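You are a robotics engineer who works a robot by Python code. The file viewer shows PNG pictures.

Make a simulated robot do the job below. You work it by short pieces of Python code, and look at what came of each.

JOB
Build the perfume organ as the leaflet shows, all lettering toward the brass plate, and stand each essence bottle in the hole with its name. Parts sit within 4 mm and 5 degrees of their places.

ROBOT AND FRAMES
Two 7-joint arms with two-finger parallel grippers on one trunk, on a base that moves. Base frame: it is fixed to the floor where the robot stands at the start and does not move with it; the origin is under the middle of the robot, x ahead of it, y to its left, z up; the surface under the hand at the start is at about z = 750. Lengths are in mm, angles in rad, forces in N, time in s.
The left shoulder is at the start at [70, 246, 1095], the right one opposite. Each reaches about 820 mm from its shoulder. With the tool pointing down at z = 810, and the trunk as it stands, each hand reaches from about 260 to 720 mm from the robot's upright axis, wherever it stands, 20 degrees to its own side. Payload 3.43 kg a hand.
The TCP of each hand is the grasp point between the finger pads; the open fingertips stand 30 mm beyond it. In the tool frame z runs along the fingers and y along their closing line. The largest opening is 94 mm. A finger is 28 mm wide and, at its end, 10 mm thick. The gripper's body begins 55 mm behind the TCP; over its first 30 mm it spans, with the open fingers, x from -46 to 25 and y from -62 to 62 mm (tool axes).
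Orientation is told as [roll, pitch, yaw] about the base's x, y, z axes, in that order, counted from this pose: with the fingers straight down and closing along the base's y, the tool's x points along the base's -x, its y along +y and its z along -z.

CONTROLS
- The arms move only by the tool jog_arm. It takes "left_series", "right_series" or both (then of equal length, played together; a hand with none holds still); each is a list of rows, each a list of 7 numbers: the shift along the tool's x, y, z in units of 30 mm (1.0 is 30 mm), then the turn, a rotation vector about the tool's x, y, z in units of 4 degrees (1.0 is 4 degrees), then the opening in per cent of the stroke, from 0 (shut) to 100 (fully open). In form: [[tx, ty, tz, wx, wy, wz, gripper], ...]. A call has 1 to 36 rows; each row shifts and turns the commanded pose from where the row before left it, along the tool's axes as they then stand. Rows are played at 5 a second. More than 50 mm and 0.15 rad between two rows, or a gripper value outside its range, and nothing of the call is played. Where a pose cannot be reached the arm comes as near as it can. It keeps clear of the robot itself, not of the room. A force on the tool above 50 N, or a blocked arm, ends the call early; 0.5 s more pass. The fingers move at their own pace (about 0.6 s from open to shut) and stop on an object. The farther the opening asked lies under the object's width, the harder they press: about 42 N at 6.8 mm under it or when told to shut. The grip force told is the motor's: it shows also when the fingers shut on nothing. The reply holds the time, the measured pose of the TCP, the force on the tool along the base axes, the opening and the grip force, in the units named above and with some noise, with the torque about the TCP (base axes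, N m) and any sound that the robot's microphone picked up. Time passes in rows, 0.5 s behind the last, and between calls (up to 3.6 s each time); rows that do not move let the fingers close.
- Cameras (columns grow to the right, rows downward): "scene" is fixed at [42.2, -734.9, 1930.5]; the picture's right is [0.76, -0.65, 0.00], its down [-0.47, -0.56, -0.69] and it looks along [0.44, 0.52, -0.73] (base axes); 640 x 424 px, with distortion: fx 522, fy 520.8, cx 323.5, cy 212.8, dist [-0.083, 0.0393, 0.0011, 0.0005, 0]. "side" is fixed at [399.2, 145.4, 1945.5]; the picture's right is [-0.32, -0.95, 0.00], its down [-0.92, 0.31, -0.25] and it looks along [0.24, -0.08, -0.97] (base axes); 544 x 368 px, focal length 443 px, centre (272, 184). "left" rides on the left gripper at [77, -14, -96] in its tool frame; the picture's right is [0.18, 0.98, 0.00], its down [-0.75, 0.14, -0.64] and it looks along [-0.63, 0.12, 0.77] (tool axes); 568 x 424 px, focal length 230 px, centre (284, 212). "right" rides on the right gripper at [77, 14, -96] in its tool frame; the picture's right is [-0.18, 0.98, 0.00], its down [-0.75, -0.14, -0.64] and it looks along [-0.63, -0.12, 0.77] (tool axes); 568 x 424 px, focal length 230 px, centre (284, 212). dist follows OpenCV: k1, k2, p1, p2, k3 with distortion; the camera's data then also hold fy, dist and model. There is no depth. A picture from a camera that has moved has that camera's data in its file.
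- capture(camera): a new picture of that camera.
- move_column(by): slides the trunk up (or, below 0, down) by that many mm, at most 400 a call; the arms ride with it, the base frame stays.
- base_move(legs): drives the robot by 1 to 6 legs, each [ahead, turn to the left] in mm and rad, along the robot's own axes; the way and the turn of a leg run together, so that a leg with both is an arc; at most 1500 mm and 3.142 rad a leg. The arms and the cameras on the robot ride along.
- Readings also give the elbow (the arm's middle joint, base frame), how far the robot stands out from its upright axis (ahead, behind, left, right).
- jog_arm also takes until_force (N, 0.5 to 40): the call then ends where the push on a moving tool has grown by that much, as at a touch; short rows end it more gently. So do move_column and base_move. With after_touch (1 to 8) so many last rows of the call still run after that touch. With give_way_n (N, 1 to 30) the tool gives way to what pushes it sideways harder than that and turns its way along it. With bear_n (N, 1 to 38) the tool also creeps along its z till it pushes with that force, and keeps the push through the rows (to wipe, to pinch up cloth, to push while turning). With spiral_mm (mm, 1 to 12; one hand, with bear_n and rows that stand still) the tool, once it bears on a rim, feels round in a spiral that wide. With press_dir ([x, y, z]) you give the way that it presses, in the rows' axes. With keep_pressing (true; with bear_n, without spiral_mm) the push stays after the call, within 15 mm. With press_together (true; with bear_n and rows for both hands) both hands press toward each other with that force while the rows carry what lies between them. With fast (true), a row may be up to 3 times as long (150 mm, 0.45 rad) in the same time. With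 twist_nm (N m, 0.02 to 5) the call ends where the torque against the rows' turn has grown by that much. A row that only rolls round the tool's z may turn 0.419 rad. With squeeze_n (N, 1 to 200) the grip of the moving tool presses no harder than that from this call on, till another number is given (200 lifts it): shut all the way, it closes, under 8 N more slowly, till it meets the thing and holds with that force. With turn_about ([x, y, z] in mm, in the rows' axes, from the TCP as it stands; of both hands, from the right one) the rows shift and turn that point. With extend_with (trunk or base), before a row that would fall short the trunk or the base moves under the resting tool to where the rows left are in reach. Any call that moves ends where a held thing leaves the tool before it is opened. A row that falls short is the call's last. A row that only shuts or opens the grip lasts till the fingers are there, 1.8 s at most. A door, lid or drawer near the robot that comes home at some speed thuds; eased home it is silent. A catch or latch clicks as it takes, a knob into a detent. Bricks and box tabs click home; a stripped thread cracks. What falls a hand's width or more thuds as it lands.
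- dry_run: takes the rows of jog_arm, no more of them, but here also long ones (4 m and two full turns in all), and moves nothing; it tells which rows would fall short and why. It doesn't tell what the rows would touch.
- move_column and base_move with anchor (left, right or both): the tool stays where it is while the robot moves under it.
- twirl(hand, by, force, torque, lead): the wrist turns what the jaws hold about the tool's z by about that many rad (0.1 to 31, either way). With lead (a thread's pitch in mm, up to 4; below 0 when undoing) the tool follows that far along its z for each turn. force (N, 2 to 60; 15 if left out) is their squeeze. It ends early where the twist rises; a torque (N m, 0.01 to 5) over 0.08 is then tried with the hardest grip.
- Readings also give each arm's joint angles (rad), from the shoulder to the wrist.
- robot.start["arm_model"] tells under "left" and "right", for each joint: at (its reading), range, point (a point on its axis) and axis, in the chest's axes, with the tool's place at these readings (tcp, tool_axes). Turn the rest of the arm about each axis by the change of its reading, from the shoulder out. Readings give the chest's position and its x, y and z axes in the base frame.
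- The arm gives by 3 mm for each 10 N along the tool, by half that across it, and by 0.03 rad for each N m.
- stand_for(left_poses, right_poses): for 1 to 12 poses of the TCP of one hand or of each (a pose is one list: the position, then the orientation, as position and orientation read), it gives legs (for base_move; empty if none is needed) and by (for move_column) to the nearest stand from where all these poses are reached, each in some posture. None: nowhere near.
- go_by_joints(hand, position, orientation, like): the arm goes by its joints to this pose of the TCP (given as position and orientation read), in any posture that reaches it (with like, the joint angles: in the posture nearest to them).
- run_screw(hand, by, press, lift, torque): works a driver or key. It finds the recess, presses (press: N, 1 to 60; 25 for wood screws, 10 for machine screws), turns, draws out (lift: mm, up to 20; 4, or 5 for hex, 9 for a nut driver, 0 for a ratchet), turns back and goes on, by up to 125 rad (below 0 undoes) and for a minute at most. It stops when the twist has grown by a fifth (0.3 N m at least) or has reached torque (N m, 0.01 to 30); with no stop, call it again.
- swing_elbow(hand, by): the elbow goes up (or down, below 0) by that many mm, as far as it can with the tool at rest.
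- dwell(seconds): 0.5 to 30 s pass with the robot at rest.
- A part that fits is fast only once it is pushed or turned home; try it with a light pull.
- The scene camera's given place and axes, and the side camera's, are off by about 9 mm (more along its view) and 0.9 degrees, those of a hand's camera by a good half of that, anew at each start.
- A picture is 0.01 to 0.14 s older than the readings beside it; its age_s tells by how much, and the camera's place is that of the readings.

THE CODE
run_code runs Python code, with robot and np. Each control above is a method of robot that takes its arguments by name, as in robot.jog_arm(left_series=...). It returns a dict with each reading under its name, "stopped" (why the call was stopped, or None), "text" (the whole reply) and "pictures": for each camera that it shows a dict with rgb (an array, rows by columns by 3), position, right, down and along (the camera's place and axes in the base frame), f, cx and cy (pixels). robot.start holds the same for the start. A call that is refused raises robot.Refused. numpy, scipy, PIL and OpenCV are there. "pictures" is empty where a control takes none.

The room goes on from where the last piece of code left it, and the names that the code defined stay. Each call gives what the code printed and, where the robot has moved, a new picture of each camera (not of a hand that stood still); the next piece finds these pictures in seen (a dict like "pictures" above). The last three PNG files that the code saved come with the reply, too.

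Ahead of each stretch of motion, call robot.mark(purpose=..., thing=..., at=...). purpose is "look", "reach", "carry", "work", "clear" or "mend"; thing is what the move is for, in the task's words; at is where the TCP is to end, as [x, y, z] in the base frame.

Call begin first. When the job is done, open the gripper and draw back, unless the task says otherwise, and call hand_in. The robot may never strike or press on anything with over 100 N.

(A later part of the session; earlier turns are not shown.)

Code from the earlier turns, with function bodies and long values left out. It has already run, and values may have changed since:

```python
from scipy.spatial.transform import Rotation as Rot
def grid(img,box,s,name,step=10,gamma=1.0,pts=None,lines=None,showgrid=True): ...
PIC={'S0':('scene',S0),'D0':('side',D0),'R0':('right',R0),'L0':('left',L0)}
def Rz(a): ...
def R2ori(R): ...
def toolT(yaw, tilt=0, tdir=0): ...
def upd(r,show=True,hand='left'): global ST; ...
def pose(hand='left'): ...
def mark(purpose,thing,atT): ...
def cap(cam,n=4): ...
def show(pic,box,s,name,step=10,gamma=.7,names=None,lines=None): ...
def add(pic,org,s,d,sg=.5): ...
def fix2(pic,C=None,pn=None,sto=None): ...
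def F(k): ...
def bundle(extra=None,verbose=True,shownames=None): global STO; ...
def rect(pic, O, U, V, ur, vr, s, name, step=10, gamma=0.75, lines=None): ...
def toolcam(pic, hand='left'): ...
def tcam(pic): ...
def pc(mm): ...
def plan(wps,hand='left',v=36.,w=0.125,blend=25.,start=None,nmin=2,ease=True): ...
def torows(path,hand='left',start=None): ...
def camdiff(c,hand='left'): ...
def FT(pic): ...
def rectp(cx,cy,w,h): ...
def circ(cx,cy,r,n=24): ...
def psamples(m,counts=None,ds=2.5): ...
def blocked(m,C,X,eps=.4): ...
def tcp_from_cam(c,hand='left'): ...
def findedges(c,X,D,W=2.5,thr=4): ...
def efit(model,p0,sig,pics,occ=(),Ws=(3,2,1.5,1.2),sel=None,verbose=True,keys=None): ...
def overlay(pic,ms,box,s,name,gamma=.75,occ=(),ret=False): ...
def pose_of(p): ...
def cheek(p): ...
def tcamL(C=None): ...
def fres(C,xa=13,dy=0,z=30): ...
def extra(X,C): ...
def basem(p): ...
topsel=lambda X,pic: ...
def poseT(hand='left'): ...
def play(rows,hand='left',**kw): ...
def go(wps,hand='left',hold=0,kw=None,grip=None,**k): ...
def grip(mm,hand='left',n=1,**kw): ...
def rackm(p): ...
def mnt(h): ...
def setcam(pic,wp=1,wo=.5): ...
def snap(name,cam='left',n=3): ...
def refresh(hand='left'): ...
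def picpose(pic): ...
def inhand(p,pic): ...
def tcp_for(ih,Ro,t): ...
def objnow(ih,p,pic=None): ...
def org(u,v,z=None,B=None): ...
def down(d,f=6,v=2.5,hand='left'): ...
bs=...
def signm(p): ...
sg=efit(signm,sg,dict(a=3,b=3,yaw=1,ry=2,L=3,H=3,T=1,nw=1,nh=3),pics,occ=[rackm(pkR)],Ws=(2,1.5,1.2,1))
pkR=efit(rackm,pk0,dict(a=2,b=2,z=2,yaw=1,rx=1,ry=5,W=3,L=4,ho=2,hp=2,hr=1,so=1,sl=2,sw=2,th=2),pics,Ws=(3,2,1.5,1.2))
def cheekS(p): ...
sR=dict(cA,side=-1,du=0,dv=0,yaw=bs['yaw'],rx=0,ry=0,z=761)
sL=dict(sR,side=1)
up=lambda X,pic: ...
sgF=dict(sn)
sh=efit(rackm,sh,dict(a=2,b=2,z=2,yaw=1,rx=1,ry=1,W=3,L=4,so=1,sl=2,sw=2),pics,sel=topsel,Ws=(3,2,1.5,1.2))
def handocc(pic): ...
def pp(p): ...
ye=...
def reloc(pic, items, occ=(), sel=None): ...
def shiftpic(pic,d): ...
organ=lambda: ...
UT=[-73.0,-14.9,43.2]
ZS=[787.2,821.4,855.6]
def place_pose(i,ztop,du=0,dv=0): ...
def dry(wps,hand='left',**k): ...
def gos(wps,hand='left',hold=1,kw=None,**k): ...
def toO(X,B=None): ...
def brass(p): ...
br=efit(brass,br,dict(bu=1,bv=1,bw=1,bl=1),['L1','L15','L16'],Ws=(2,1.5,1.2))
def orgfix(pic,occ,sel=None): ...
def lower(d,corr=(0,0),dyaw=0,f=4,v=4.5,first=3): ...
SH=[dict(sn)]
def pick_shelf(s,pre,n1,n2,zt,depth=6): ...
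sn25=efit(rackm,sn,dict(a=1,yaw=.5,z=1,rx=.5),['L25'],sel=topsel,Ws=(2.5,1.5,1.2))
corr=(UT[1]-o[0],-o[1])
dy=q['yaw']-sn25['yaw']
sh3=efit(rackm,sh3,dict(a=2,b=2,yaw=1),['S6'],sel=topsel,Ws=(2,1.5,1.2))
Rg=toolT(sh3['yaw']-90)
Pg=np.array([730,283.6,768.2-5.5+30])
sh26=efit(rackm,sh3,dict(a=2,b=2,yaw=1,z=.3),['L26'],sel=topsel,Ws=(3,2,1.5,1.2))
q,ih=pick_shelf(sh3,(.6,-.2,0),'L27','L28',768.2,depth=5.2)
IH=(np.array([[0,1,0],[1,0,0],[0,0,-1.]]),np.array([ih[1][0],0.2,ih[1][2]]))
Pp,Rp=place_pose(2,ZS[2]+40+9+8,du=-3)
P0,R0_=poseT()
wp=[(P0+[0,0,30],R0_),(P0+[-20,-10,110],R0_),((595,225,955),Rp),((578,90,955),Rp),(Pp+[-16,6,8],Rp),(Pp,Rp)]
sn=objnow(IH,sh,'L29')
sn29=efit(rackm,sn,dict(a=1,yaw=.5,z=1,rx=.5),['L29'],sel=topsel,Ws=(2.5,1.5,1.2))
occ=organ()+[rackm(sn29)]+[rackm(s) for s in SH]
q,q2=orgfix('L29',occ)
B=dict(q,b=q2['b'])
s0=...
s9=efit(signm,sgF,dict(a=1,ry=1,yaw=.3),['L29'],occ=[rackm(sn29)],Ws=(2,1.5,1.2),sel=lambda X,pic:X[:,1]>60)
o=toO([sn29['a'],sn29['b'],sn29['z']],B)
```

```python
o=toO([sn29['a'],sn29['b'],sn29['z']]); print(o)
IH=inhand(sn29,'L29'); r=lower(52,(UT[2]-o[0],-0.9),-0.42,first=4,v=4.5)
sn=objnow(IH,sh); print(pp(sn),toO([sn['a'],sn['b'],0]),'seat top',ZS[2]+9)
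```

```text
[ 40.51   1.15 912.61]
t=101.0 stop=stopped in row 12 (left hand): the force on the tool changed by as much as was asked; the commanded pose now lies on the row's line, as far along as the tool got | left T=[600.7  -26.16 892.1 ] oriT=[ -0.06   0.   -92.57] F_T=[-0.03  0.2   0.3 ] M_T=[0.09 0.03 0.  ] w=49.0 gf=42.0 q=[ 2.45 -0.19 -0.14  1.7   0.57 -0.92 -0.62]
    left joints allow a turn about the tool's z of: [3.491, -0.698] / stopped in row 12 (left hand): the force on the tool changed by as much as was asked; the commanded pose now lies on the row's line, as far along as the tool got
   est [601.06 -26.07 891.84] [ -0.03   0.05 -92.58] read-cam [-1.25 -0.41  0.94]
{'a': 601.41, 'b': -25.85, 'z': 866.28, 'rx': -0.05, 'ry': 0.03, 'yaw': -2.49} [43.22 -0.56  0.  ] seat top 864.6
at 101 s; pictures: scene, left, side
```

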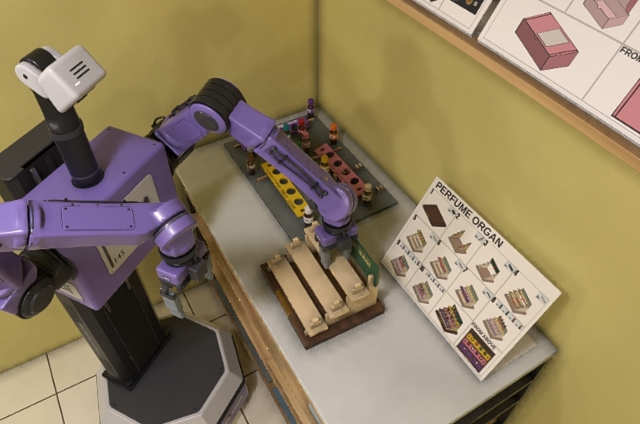

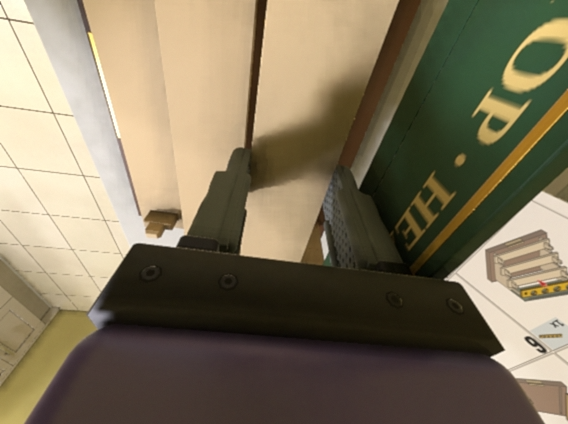

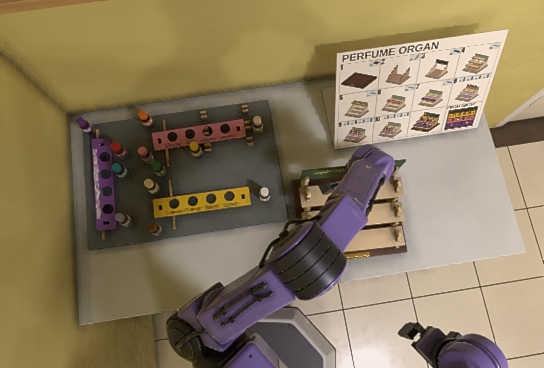

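```python
SH[1]['z']=831.2; SH.append(dict(sn,z=866.2)); ZS=[787.2,822.2,857.2]
for s_ in(sR,sL): s_.update(dh=35,h0=26.2,pitch=58.1,c0=-73.0,nh=13)
P0,R0_=poseT(); uo=Rz(np.radians(bs['yaw']))@[1,0,0]
mark('clear','third shelf',P0+[-15,0,70])
r=go([(P0-0.5*uo,R0_,53.2)],nmin=1,ease=False,hold=1)
P0,R0_=poseT()
Ry,ty=pose_of(ye); IHr=(np.array([[0,1,0],[1,0,0],[0,0,-1.]]),np.array([0,0,24.5]))
Pg,Rg=tcp_for(IHr,Ry,ty); print(Pg,np.degrees(R2ori(Rg)))
wp=[(P0+[0,0,12]-0.3*uo,R0_,53.2),(P0+[0,0,30]-10*uo,R0_,53.2),((578,0,958),R0_,55),((582,120,958),R0_,61),((635,300,915),Rg,61),(Pg+[0,0,60],Rg,61)]
mark('reach','yellow rack',Pg)
r=gos(wp,v=32,blend=10)
L30=snap('L30'); ye30=efit(rackm,ye,dict(a=2,b=2,yaw=1,z=1,rx=.3,ry=1),['L30'],Ws=(3,2,1.5,1.2))
off=reloc('L30',[(rackm,pkR)])
overlay('L30',[rackm(ye30)],(130,0,460,280),3.4,'a.png')
```

```text
t=101.8 stop=None | left T=[600.88 -26.03 890.6 ] oriT=[ -0.06   0.   -92.57] F_T=[ 0.3  -0.56  0.6 ] M_T=[-0.05  0.    0.01] w=53.1 gf=0.1 q=[ 2.45 -0.19 -0.14  1.71  0.57 -0.92 -0.62]
    left joints allow a turn about the tool's z of: [3.491, -0.698]
   est [600.72 -26.15 890.61] [ -0.02   0.05 -92.53] read-cam [0.39 0.29 0.03]
[654.49 360.21 797.36] [  0.82   2.55 -90.22]
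dry 17 every row is in reach
t=105.8 stop=None | left T=[655.08 361.34 857.2 ] oriT=[  0.63   2.29 -90.28] F_T=[-0.57 -0.2  -1.2 ] M_T=[-0.01  0.02 -0.02] w=60.9 gf=0.1 q=[ 2.82  0.32 -0.93  2.3   0.2  -0.45 -1.54]
    left joints allow a turn about the tool's z of: [1.745, -5.236]
   est [655.32 361.46 857.31] [  0.69   2.29 -90.29] read-cam [-0.89 -0.4  -0.37]
a=655.34(0.04) b=361.40(0.08) yaw=-0.17(0.04) z=774.40(0.17) rx=3.04(0.10) ry=0.81(0.40) | [('L30', 457, 0.17)]
L30 seen minus known [[0.4, -0.15, -0.41]]
at 106 s; pictures: scene, left, side, a.png
```

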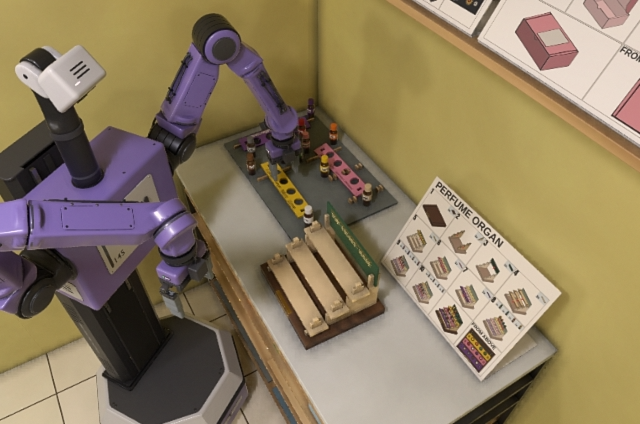

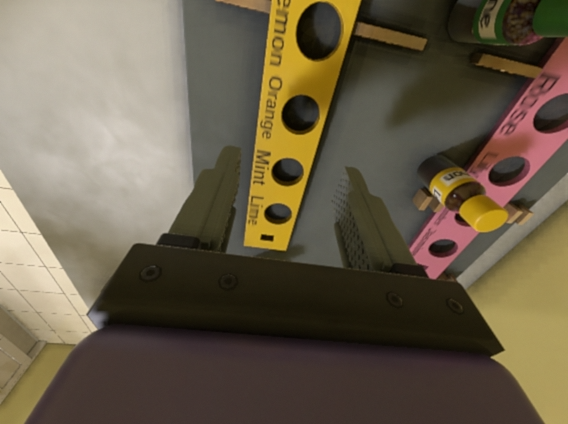

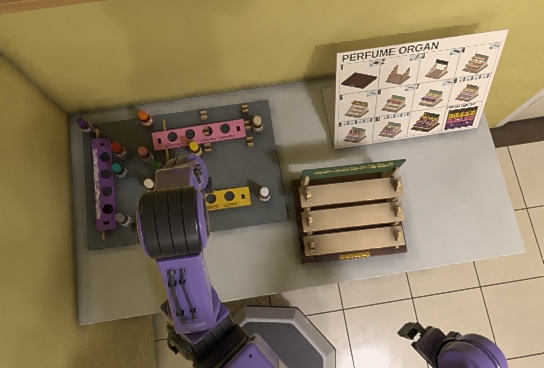

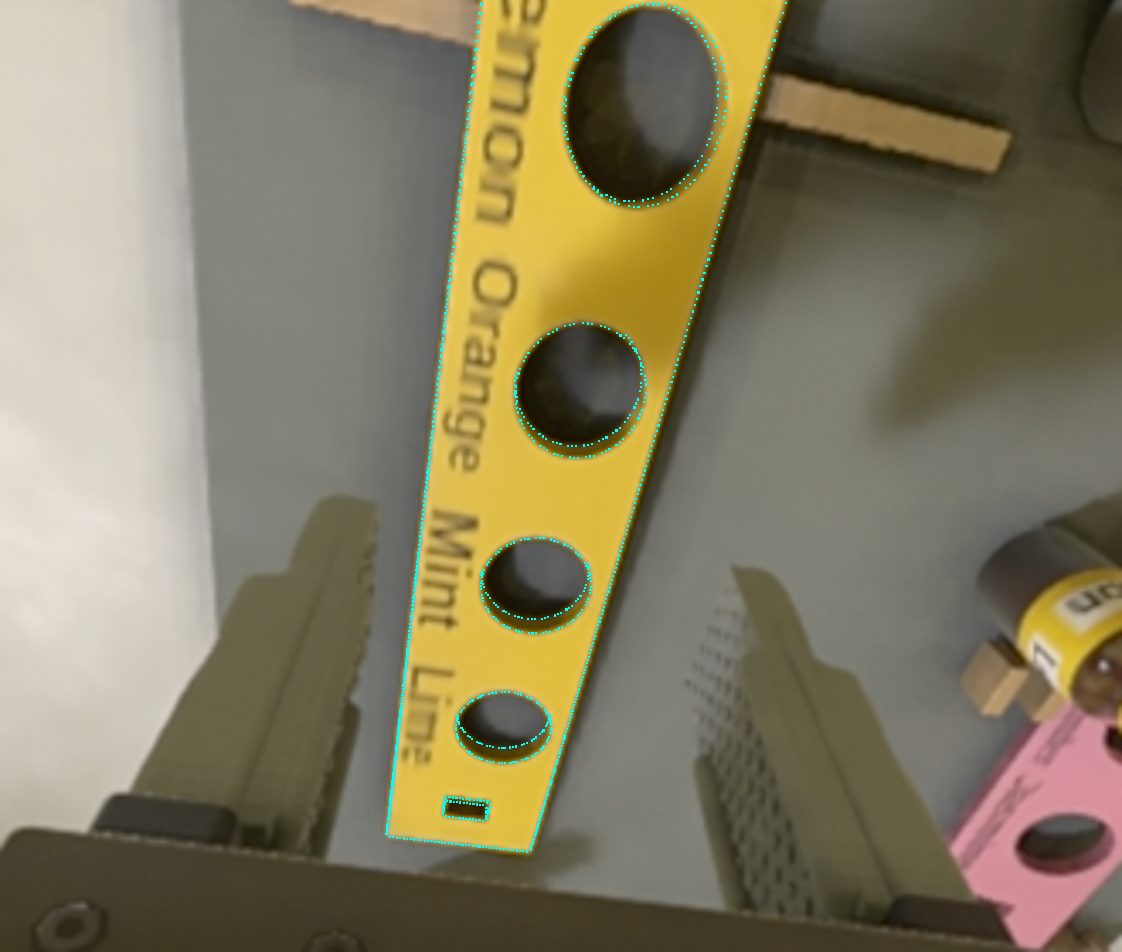

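```python
ye30.update(z=773.9,rx=2.85,ry=0)
Ry,ty=pose_of(ye30); IHr=(np.array([[0,1,0],[1,0,0],[0,0,-1.]]),np.array([0,0,23.8]))
Pg,Rg=tcp_for(IHr,Ry,ty)
go([(Pg,Rg,59)],v=20,hold=1)
snap('L31'); q=efit(rackm,ye30,dict(a=2,b=2,yaw=1,z=2,rx=.3),['L31'],Ws=(3,2,1.5,1.2)); ih=inhand(q,'L31'); print(ih[1])
assert abs(ih[1][1])<1.8 and 21<ih[1][2]<26
grip(0); snap('L32'); q=efit(rackm,q,dict(a=2,b=2,yaw=1,z=2,rx=.5,ry=.5),['L32'],Ws=(2,1.5,1.2)); IH=inhand(q,'L32'); print(IH[1],np.degrees(Rot.from_matrix(IHr[0].T@IH[0]).as_rotvec()))
ZR=[z+26 for z in ZS]
Pp,Rp=place_pose(2,ZS[2]+40+7+7,du=-3); print(Pp)
P0,R0_=poseT()
wp=[(P0+[0,0,30],R0_),(P0+[-5,-10,110],Rp),((605,235,955),Rp),((578,90,955),Rp),(Pp+[-16,6,10],Rp),(Pp,Rp)]
mark('carry','yellow rack onto the top tenons',place_pose(2,ZR[2]+7)[0])
r=gos(wp,v=30,blend=20)
snap('L33'); sn=objnow(IH,ye,'L33'); print(pp(sn))
y33=efit(rackm,sn,dict(a=1,b=1,yaw=.5,z=1,rx=.5,ry=.5),['L33'],Ws=(2.5,1.5,1.2))
def refs(pic,held,placed):
    out=[]
    for i,s in enumerate(placed):
        oc=[rackm(held)]+[rackm(t) for j,t in enumerate(placed) if j!=i]+organ()
        free=dict(a=1,yaw=.3,**({'b':1} if 'hr' in s else {}))
        s0=efit(rackm,s,free,[pic],sel=topsel,occ=oc,Ws=(2,1.5,1.2),verbose=False); n=len(efit.data[0][1]) if efit.data else 0
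        print('  ref',i,n,'seen-known',round(s0['a']-s['a'],2),round(s0['b']-s['b'],2),round(s0['yaw']-s['yaw'],2))
    oc=[rackm(held)]+[rackm(t) for t in placed]
    q2=efit(brass,br,dict(a=.3,b=2),[pic],occ=oc,Ws=(2.5,1.5,1.2),sel=lambda X,pic:np.abs(X[:,1])>39.9,verbose=False); print('  brass db',round(q2['b']-br['b'],2),len(efit.data[0][1]) if efit.data else 0)
    q3=efit(cheekS,sR,dict(du=1,dv=1),[pic],occ=oc,sel=lambda X,pic:X[:,1]>30,Ws=(2,1.5,1.2),verbose=False); print('  cheek du,dv',round(q3['du'],2),round(q3['dv'],2),len(efit.data[0][1]) if efit.data else 0)
for i,s in enumerate(SH): s.update(a=org(UT[i],0)[0],b=org(UT[i],0)[1],yaw=bs['yaw'],rx=0,ry=0)
refs('L33',y33,SH); print('rack in organ frame',toO([y33['a'],y33['b'],y33['z']]),y33['yaw']-bs['yaw'])
overlay('L33',[rackm(y33),basem(bs)]+[rackm(s) for s in SH]+organ(),(60,0,568,280),2.6,'a.png',gamma=.7)
```

```text
t=107.1 stop=None | left T=[654.74 359.76 797.8 ] oriT=[  0.4    2.98 -90.22] F_T=[ 0.72  0.53 -0.1 ] M_T=[ 0.02 -0.03  0.02] w=59.2 gf=0.0 q=[ 2.66  0.48 -0.84  2.24  0.15 -0.27 -1.56]
    left joints allow a turn about the tool's z of: [2.269, -5.411]
   est [655.08 359.39 797.83] [  0.42   3.01 -90.24] read-cam [-1.13  1.2  -0.06]
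a=655.23(0.03) b=360.38(0.08) yaw=-0.12(0.04) z=773.43(0.11) rx=2.76(0.11) | [('L31', 234, 0.16)]
[-0.29 -0.03 24.42]
t=108.1 stop=None | left T=[654.78 359.56 797.8 ] oriT=[  0.4    2.98 -90.22] F_T=[-0.74 -1.04  0.2 ] M_T=[-0.02  0.04 -0.04] w=49.1 gf=42.5 q=[ 2.66  0.48 -0.84  2.24  0.15 -0.27 -1.56]
    left joints allow a turn about the tool's z of: [2.269, -5.411]
   est [655.15 359.19 797.83] [  0.38   2.99 -90.25] read-cam [-1.18  1.24 -0.09]
a=655.49(0.06) b=360.46(0.09) yaw=-0.13(0.06) z=773.39(0.18) rx=2.73(0.13) ry=-0.50(0.56) | [('L32', 186, 0.17)]
[-0.    0.17 24.48] [-0.26 -0.11  0.14]
[598.29 -25.27 935.68]
dry 20 every row is in reach
t=112.6 stop=None | left T=[599.   -25.13 935.8 ] oriT=[ -0.23   0.11 -92.57] F_T=[-0.05  0.3  -1.4 ] M_T=[-0.01  0.03  0.02] w=49.1 gf=41.8 q=[ 2.55 -0.16 -0.12  1.7   0.54 -1.03 -0.55]
    left joints allow a turn about the tool's z of: [3.665, -0.698]
   est [599.36 -25.08 935.47] [ -0.27   0.11 -92.54] read-cam [-1.17 -0.19  1.11]
{'a': 599.42, 'b': -25.03, 'z': 910.99, 'rx': -0.15, 'ry': 0.16, 'yaw': -2.4}
a=599.34(0.07) b=-25.10(0.09) yaw=-2.52(0.06) z=910.74(0.15) rx=-0.43(0.14) ry=0.33(0.43) | [('L33', 181, 0.17)]
  ref 0 91 seen-known 1.25 0.0 -0.2
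  ref 1 96 seen-known 0.87 0.0 0.14
  ref 2 30 seen-known 0.14 0.0 -0.19
  brass db 0.21 9
  cheek du,dv 0.35 -0.1 75
rack in organ frame [ 41.12   0.1  910.74] -0.17357751405996424
at 113 s; pictures: scene, left, side, a.png
```

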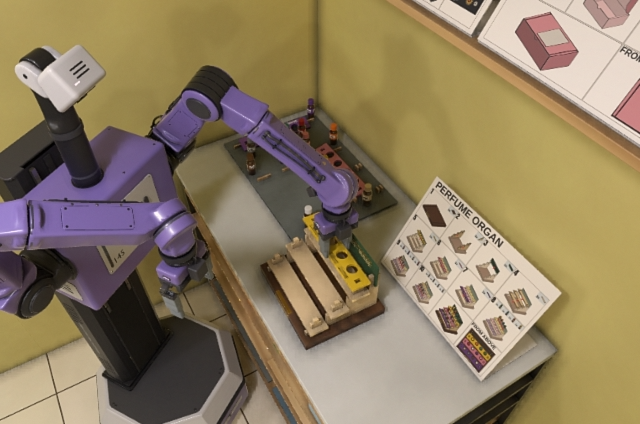

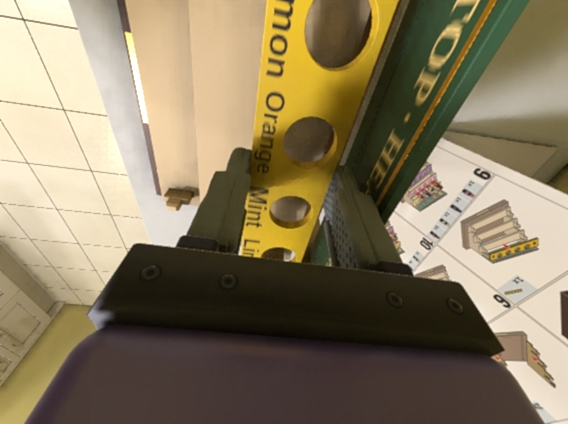

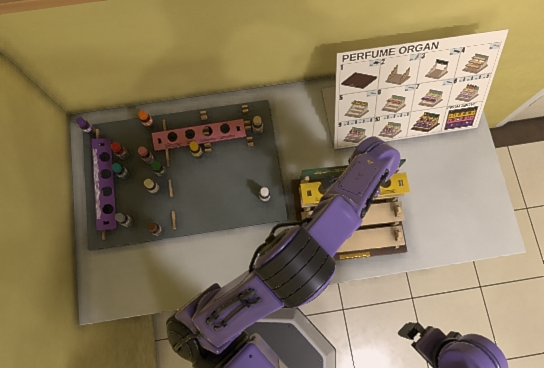

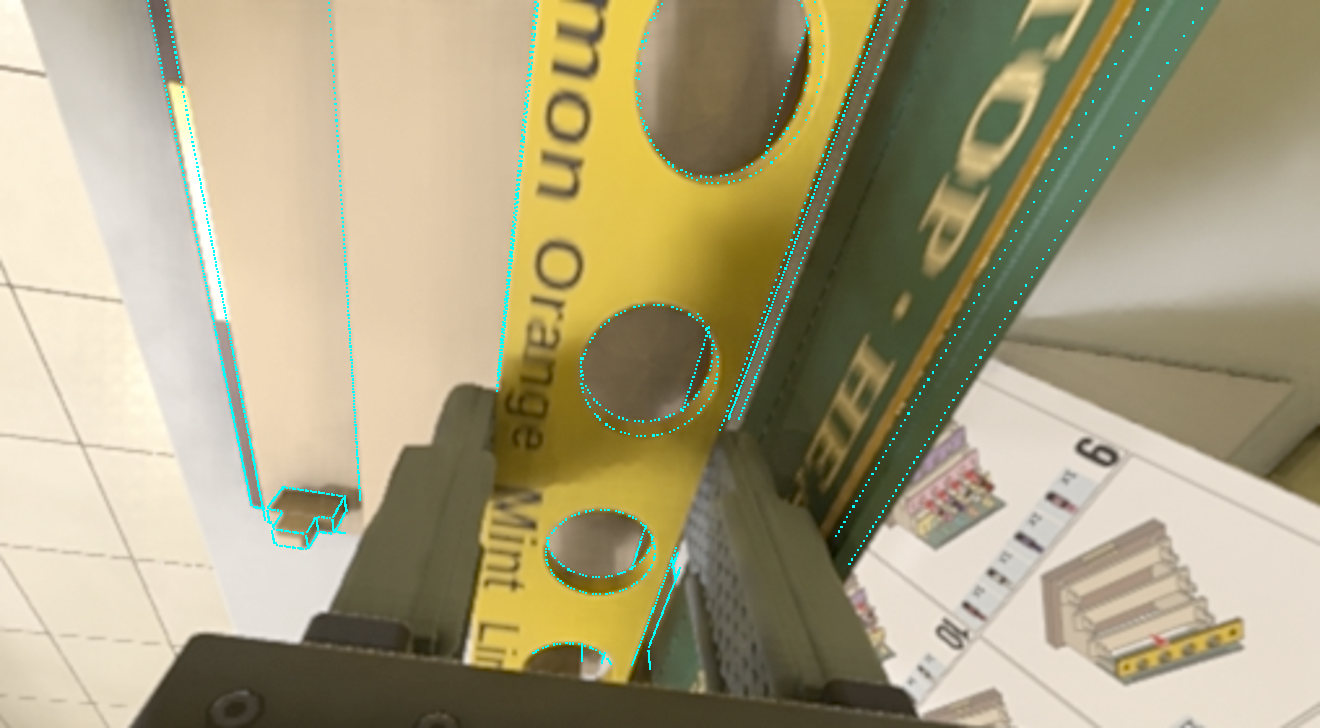

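```python
IH=inhand(y33,'L33'); r=lower(25,(2.6,-0.1),0.15,first=4,v=4)
sn=objnow(IH,ye); print(pp(sn),toO([sn['a'],sn['b'],0]),'seat top',ZR[2]+7)
snap('L34'); y34=efit(rackm,sn,dict(a=1,b=1,yaw=.5,z=1,rx=.5,ry=.5),['L34'],Ws=(2.5,1.5,1.2))
# holder blocks and neighbours round the pink rack
def topview(pic,z,ar,br_,s,name,step=10,gamma=.7,lines=None): return rect(pic,[0,0,z],[0,-1,0],[1,0,0],(-br_[1],-br_[0]),ar,s,name,step=step,gamma=gamma,lines=lines)
topview('L7',773,(770,930),(200,500),4.2,'a.png'); topview('L13',773,(780,930),(180,350),6,'b.png')
```

```text
t=114.6 stop=stopped in row 7 (left hand): the force on the tool changed by as much as was asked; the commanded pose now lies on the row's line, as far along as the tool got | left T=[602.4  -24.86 917.2 ] oriT=[ -0.29   0.29 -92.46] F_T=[-0.36  0.34  0.6 ] M_T=[ 0.12 -0.02  0.06] w=49.1 gf=42.3 q=[ 2.51 -0.16 -0.12  1.7   0.53 -0.99 -0.57]
    left joints allow a turn about the tool's z of: [3.491, -0.698] / stopped in row 7 (left hand): the force on the tool changed by as much as was asked; the commanded pose now lies on the row's line, as far along as the tool got
   est [602.63 -24.81 916.87] [ -0.29   0.25 -92.51] read-cam [-0.7  -0.08  1.04]
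{'a': 602.61, 'b': -24.78, 'z': 892.14, 'rx': -0.29, 'ry': 0.35, 'yaw': -2.48} [44.37  0.56  0.  ] seat top 890.2
a=602.51(0.06) b=-24.61(0.08) yaw=-2.47(0.05) z=892.39(0.15) rx=-0.16(0.13) ry=0.23(0.37) | [('L34', 184, 0.15)]
at 115 s; pictures: scene, left, side, a.png, b.png
```

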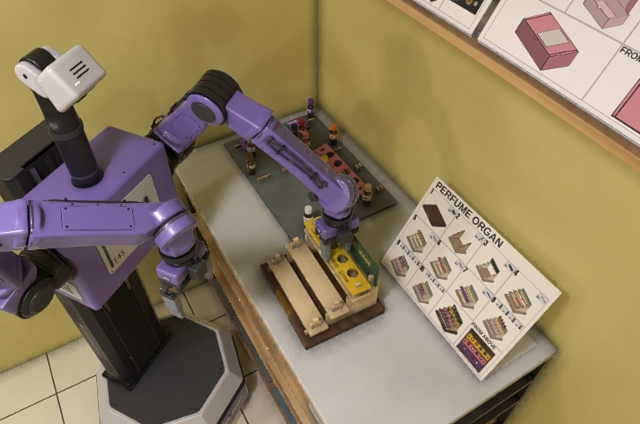

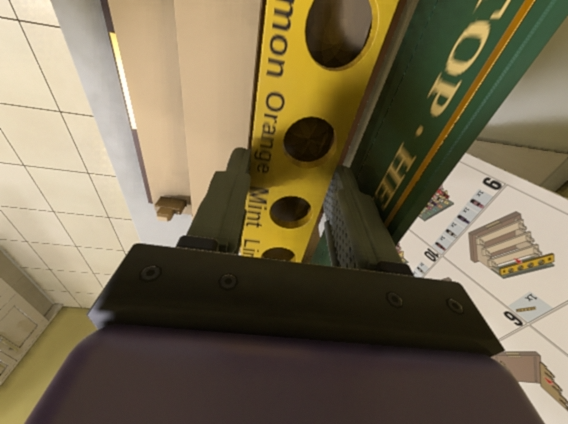

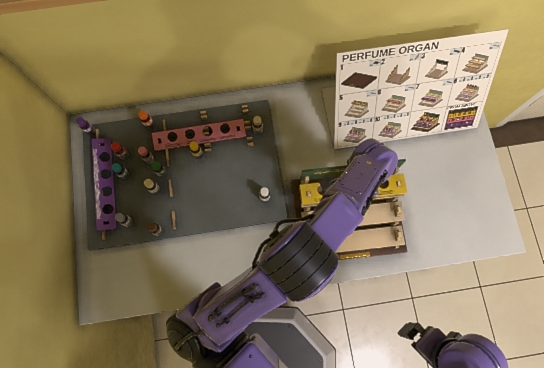

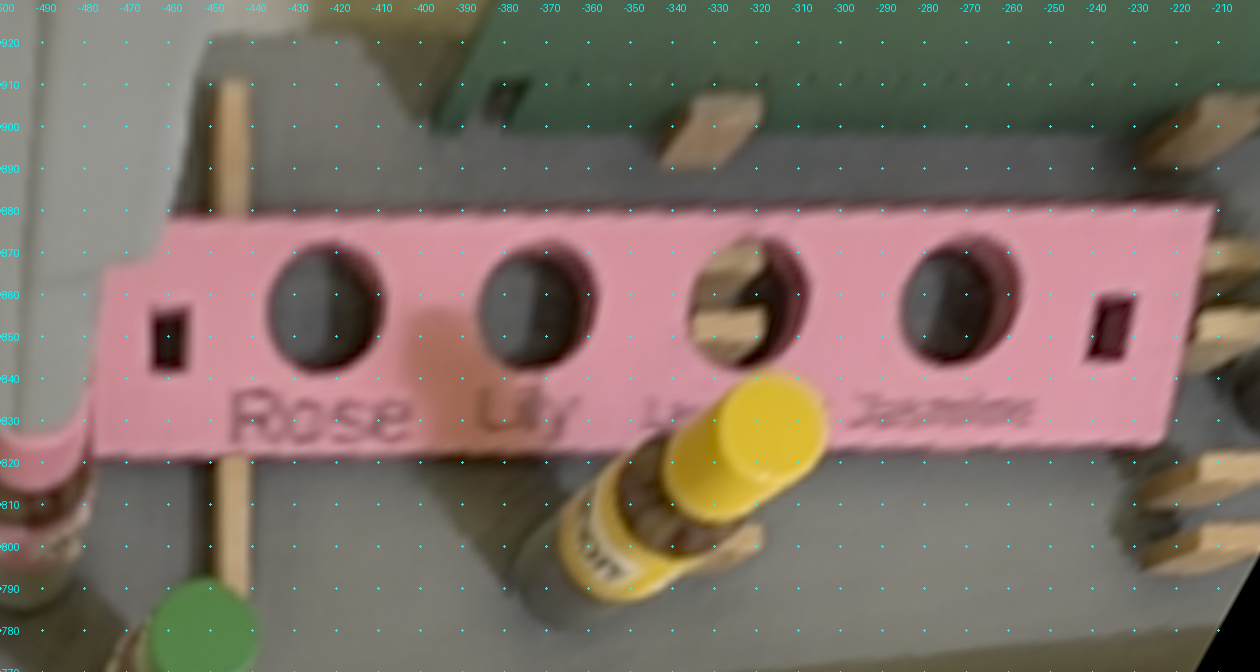

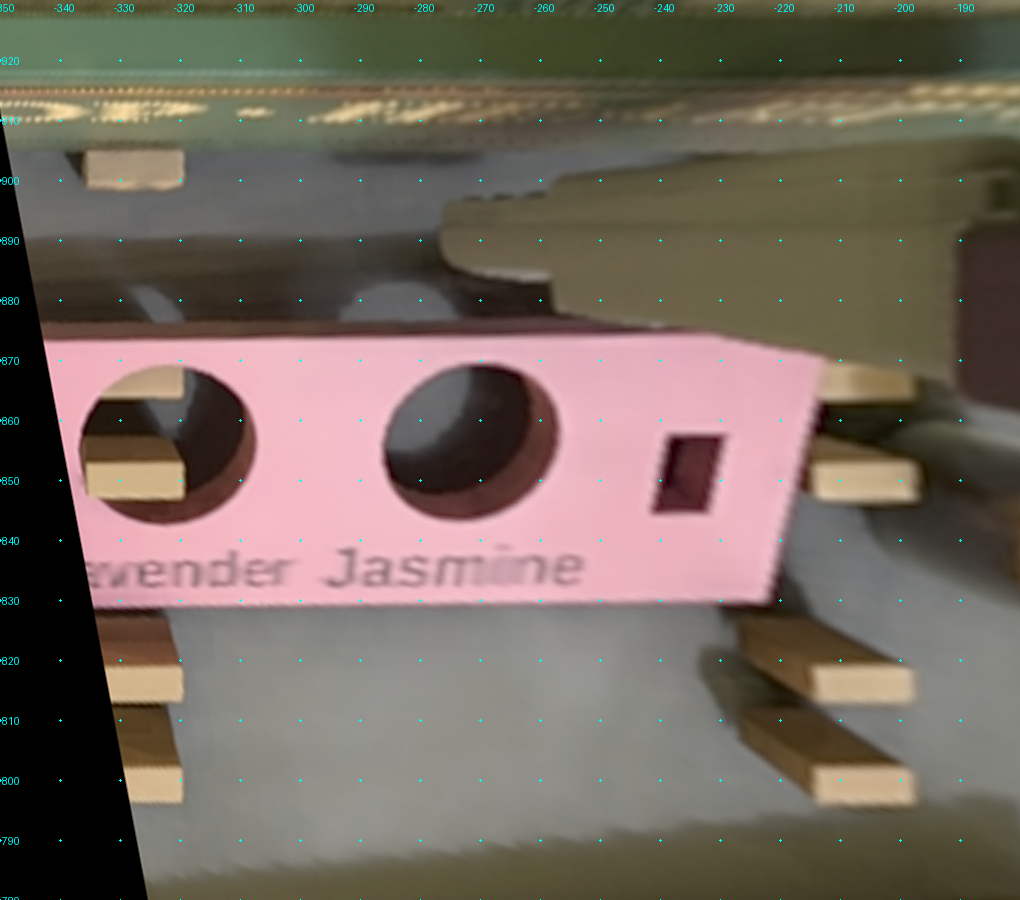

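```python
D3=snap('D3','side',6); S7=snap('S7','scene',6)
topview('D3',768,(560,960),(150,720),2.3,'a.png',step=20); grid(S7['rgb'],(215,90,400,240),7,'b.png',showgrid=False,gamma=.8)
grid(PIC['L8'][1]['rgb'],(130,130,260,245),9,'c.png',showgrid=False,gamma=.7)
```

```text
at 115 s; pictures: a.png, b.png, c.png
```

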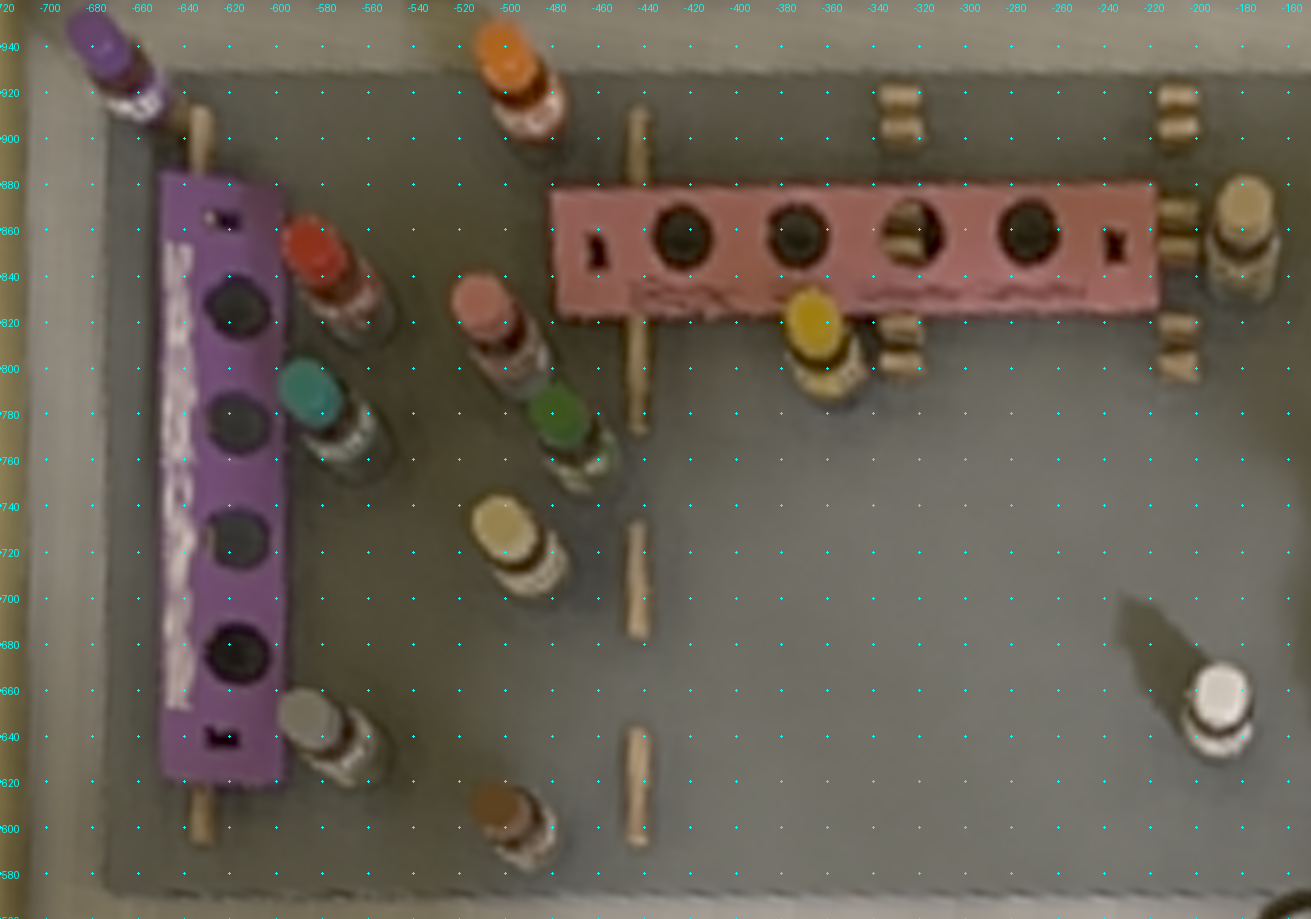

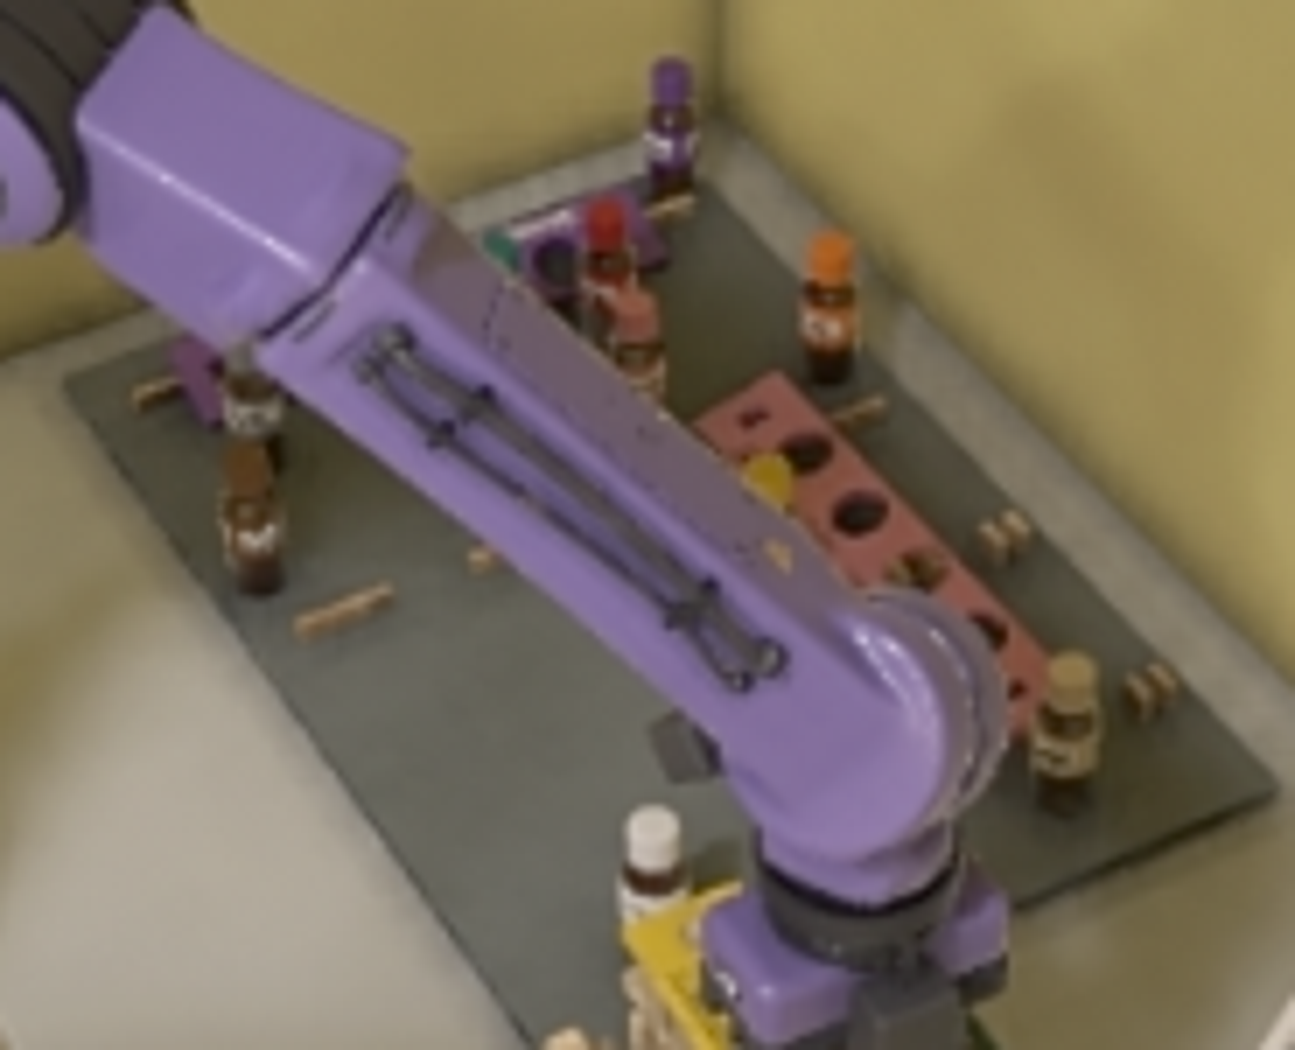

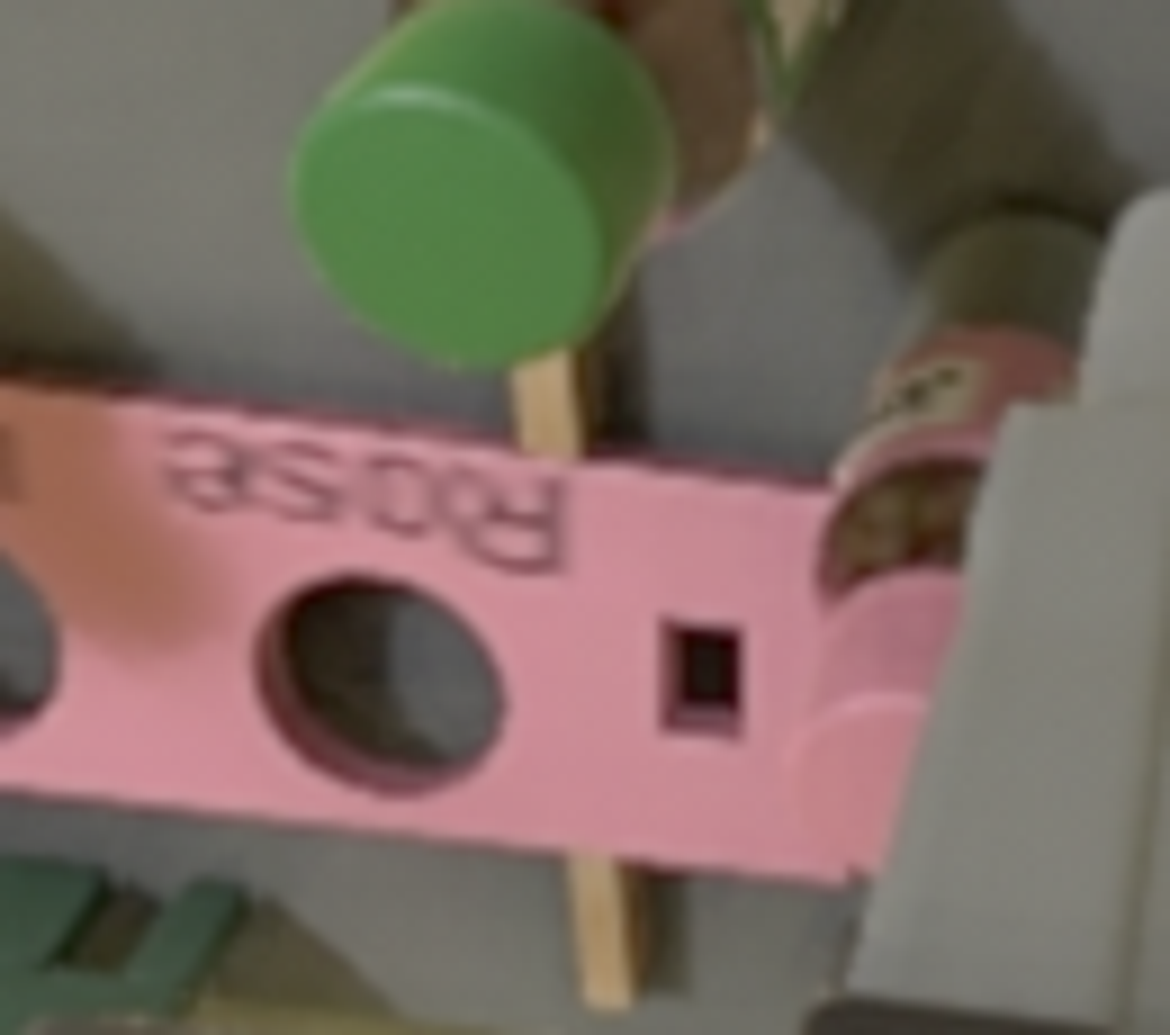

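```python
RK=[None,None,dict(y34,a=org(UT[2],0)[0],b=org(UT[2],0)[1],yaw=bs['yaw'],z=891.3,rx=0,ry=0)]
P0,R0_=poseT()
mark('clear','yellow rack',P0+[-15,0,55])
r=go([(P0-0.9*uo,R0_,53.4)],nmin=1,ease=False,hold=1)
P0,R0_=poseT()
Rk,tk=pose_of(pkR); IHr=(np.array([[0,1,0],[1,0,0],[0,0,-1.]]),np.array([46,0,24.5]))
Pg,Rg=tcp_for(IHr,Rk,tk); print(Pg,np.degrees(R2ori(Rg)))
wp=[(P0+[0,0,12]-0.3*uo,R0_,53.4),(P0+[0,0,28]-10*uo,R0_,53.4),((582,0,968),R0_,55),((586,130,968),R0_,58),((770,280,920),Rg,60),(Pg-58*Rg[:,2],Rg,60)]
mark('reach','pink rack',Pg)
r=gos(wp,v=32,blend=10)
snap('L35'); pk35=efit(rackm,pkR,dict(a=2,b=2,yaw=1,z=1,rx=.3,ry=1,th=1),['L35'],Ws=(3,2,1.5,1.2))
overlay('L35',[rackm(pk35)],(130,0,460,280),3.4,'a.png')
snap('S8','scene',4); overlay('S8',[rackm(RK[2])]+[rackm(s) for s in SH]+organ(),None,7,'b.png')
```

```text
t=115.3 stop=None | left T=[601.91 -25.55 916.2 ] oriT=[ -0.29   0.29 -92.46] F_T=[ 0.43 -0.13  0.5 ] M_T=[-0.01 -0.    0.02] w=53.0 gf=0.2 q=[ 2.51 -0.16 -0.12  1.7   0.53 -0.99 -0.57]
    left joints allow a turn about the tool's z of: [3.491, -0.698]
   est [601.91 -24.98 916.19] [ -0.29   0.27 -92.49] read-cam [ 0.04 -1.86  0.01]
[843.92 301.17 796.62] [ 15.22   0.14 -89.48]
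dry 19 every row is in reach
t=119.5 stop=None | left T=[826.16 301.21 853.4 ] oriT=[ 15.01   0.11 -89.31] F_T=[-0.15  0.28  0.4 ] M_T=[ 0.01 -0.02 -0.04] w=59.0 gf=0.0 q=[ 2.6   0.52 -0.71  1.78  0.04 -0.42 -1.27]
    left joints allow a turn about the tool's z of: [2.443, -5.061]
   est [826.55 301.06 853.52] [ 15.03   0.06 -89.31] read-cam [-1.34  0.57 -0.49]
a=850.00(0.08) b=347.45(0.07) yaw=0.64(0.04) z=773.71(0.20) rx=0.06(0.12) ry=-14.11(0.40) th=7.41(0.27) | [('L35', 372, 0.08)]
at 120 s; pictures: scene, left, side, a.png, b.png
```

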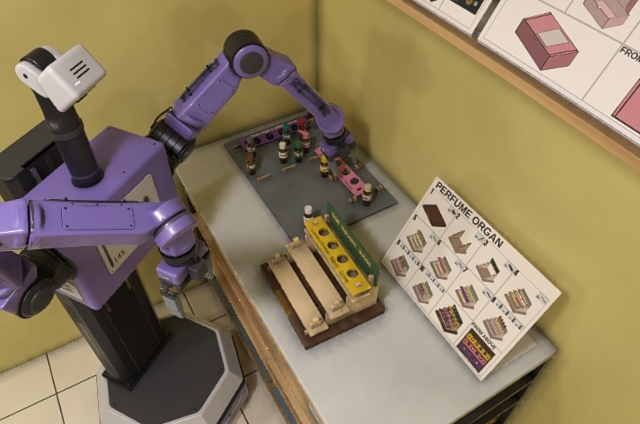

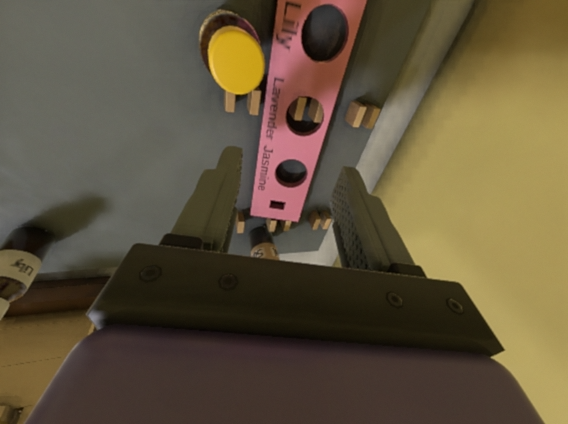

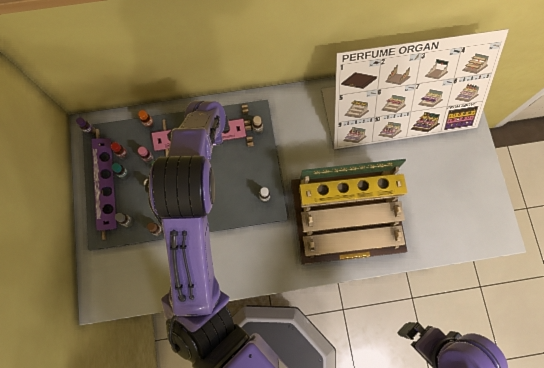

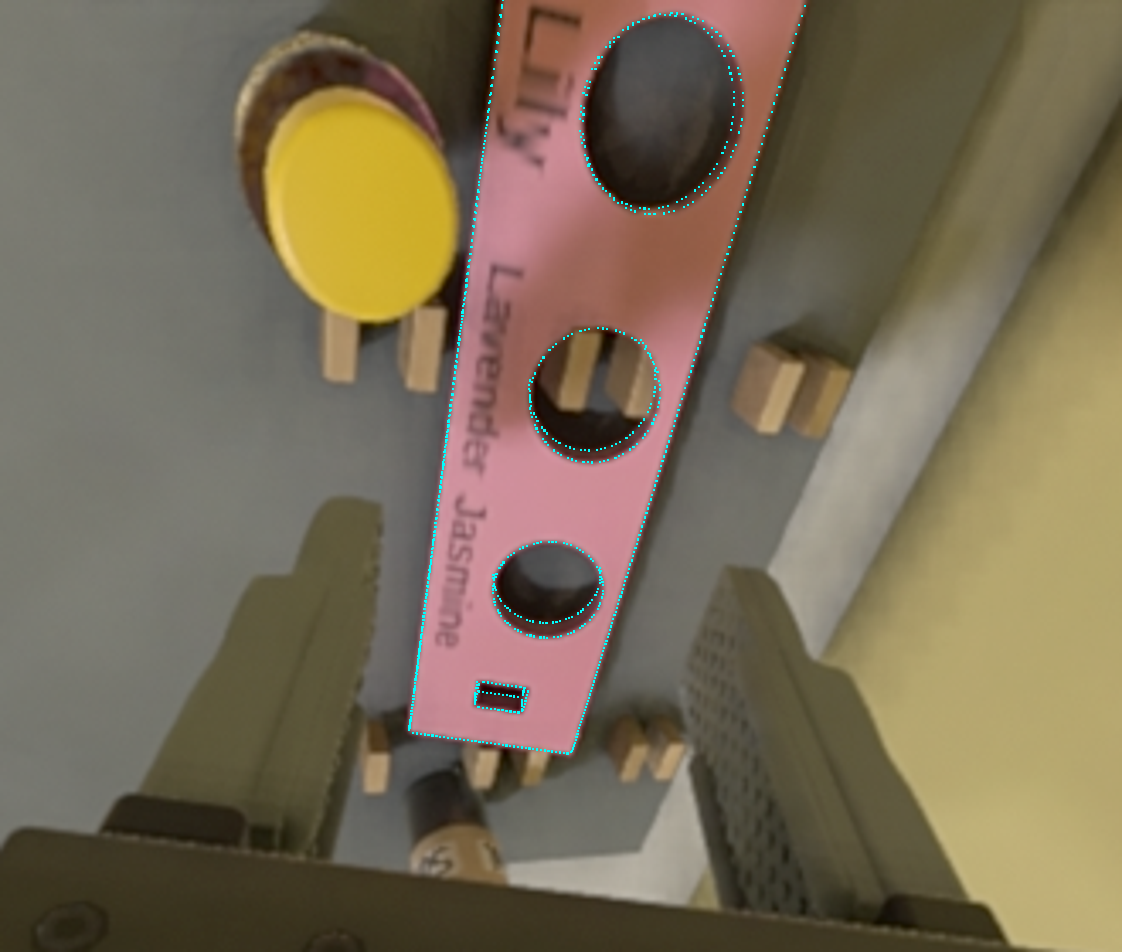

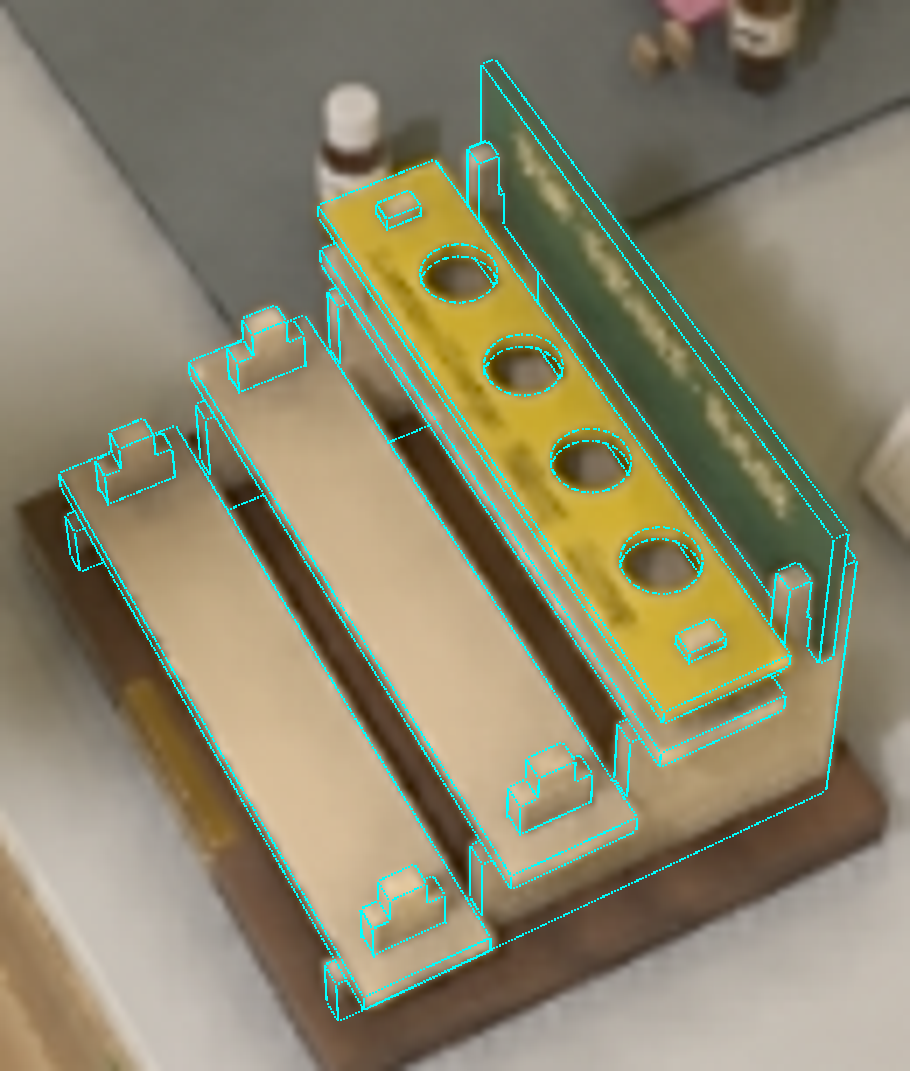

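```python
pk35.update(ry=-14.6,z=773.5)
Rk,tk=pose_of(pk35); IHr=(IHr[0],np.array([46.5,0,25.0])); Pg,Rg=tcp_for(IHr,Rk,tk)
r=go([(Pg-16*Rg[:,2],Rg,56)],v=20)
r=go([(Pg,Rg,56)],v=5,ease=False,kw=dict(until_force=4))
snap('L36'); q=efit(rackm,pk35,dict(a=2,b=2,yaw=1,z=2,rx=.3,ry=.5),['L36'],Ws=(3,2,1.5,1.2)); ih=inhand(q,'L36'); print(ih[1],np.degrees(Rot.from_matrix(IHr[0].T@ih[0]).as_rotvec()))
overlay('L36',[rackm(q)],(130,0,460,280),3.4,'a.png')
```

```text
t=121.0 stop=None | left T=[840.73 300.86 813.7 ] oriT=[ 14.9    0.11 -89.31] F_T=[ 0.41 -0.03 -0.4 ] M_T=[0.04 0.03 0.  ] w=56.1 gf=0.1 q=[ 2.47  0.61 -0.64  1.68  0.02 -0.38 -1.27]
    left joints allow a turn about the tool's z of: [2.618, -5.061]
   est [841.04 300.78 813.43] [ 14.93   0.1  -89.31] read-cam [-1.08  0.29  0.85]
t=122.7 stop=stopped in row 4 (left hand): the force on the tool changed by as much as was asked; the commanded pose now lies on the row's line, as far along as the tool got | left T=[844.07 300.92 799.4 ] oriT=[ 14.73   0.29 -89.25] F_T=[ 0.05 -0.3   0.  ] M_T=[ 0.01  0.05 -0.03] w=56.1 gf=0.2 q=[ 2.43  0.64 -0.61  1.65  0.01 -0.37 -1.28]
    left joints allow a turn about the tool's z of: [2.618, -5.061] / stopped in row 4 (left hand): the force on the tool changed by as much as was asked; the commanded pose now lies on the row's line, as far along as the tool got
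   est [844.21 301.23 799.09] [ 14.72   0.23 -89.26] read-cam [-0.45 -0.96  0.96]
a=850.60(0.07) b=346.99(0.08) yaw=0.58(0.04) z=773.07(0.18) rx=0.01(0.11) ry=-14.70(0.37) | [('L36', 254, 0.18)]
[45.57  0.1  27.12] [-0.26  0.02 -0.1 ]
at 123 s; pictures: scene, left, side, a.png
```

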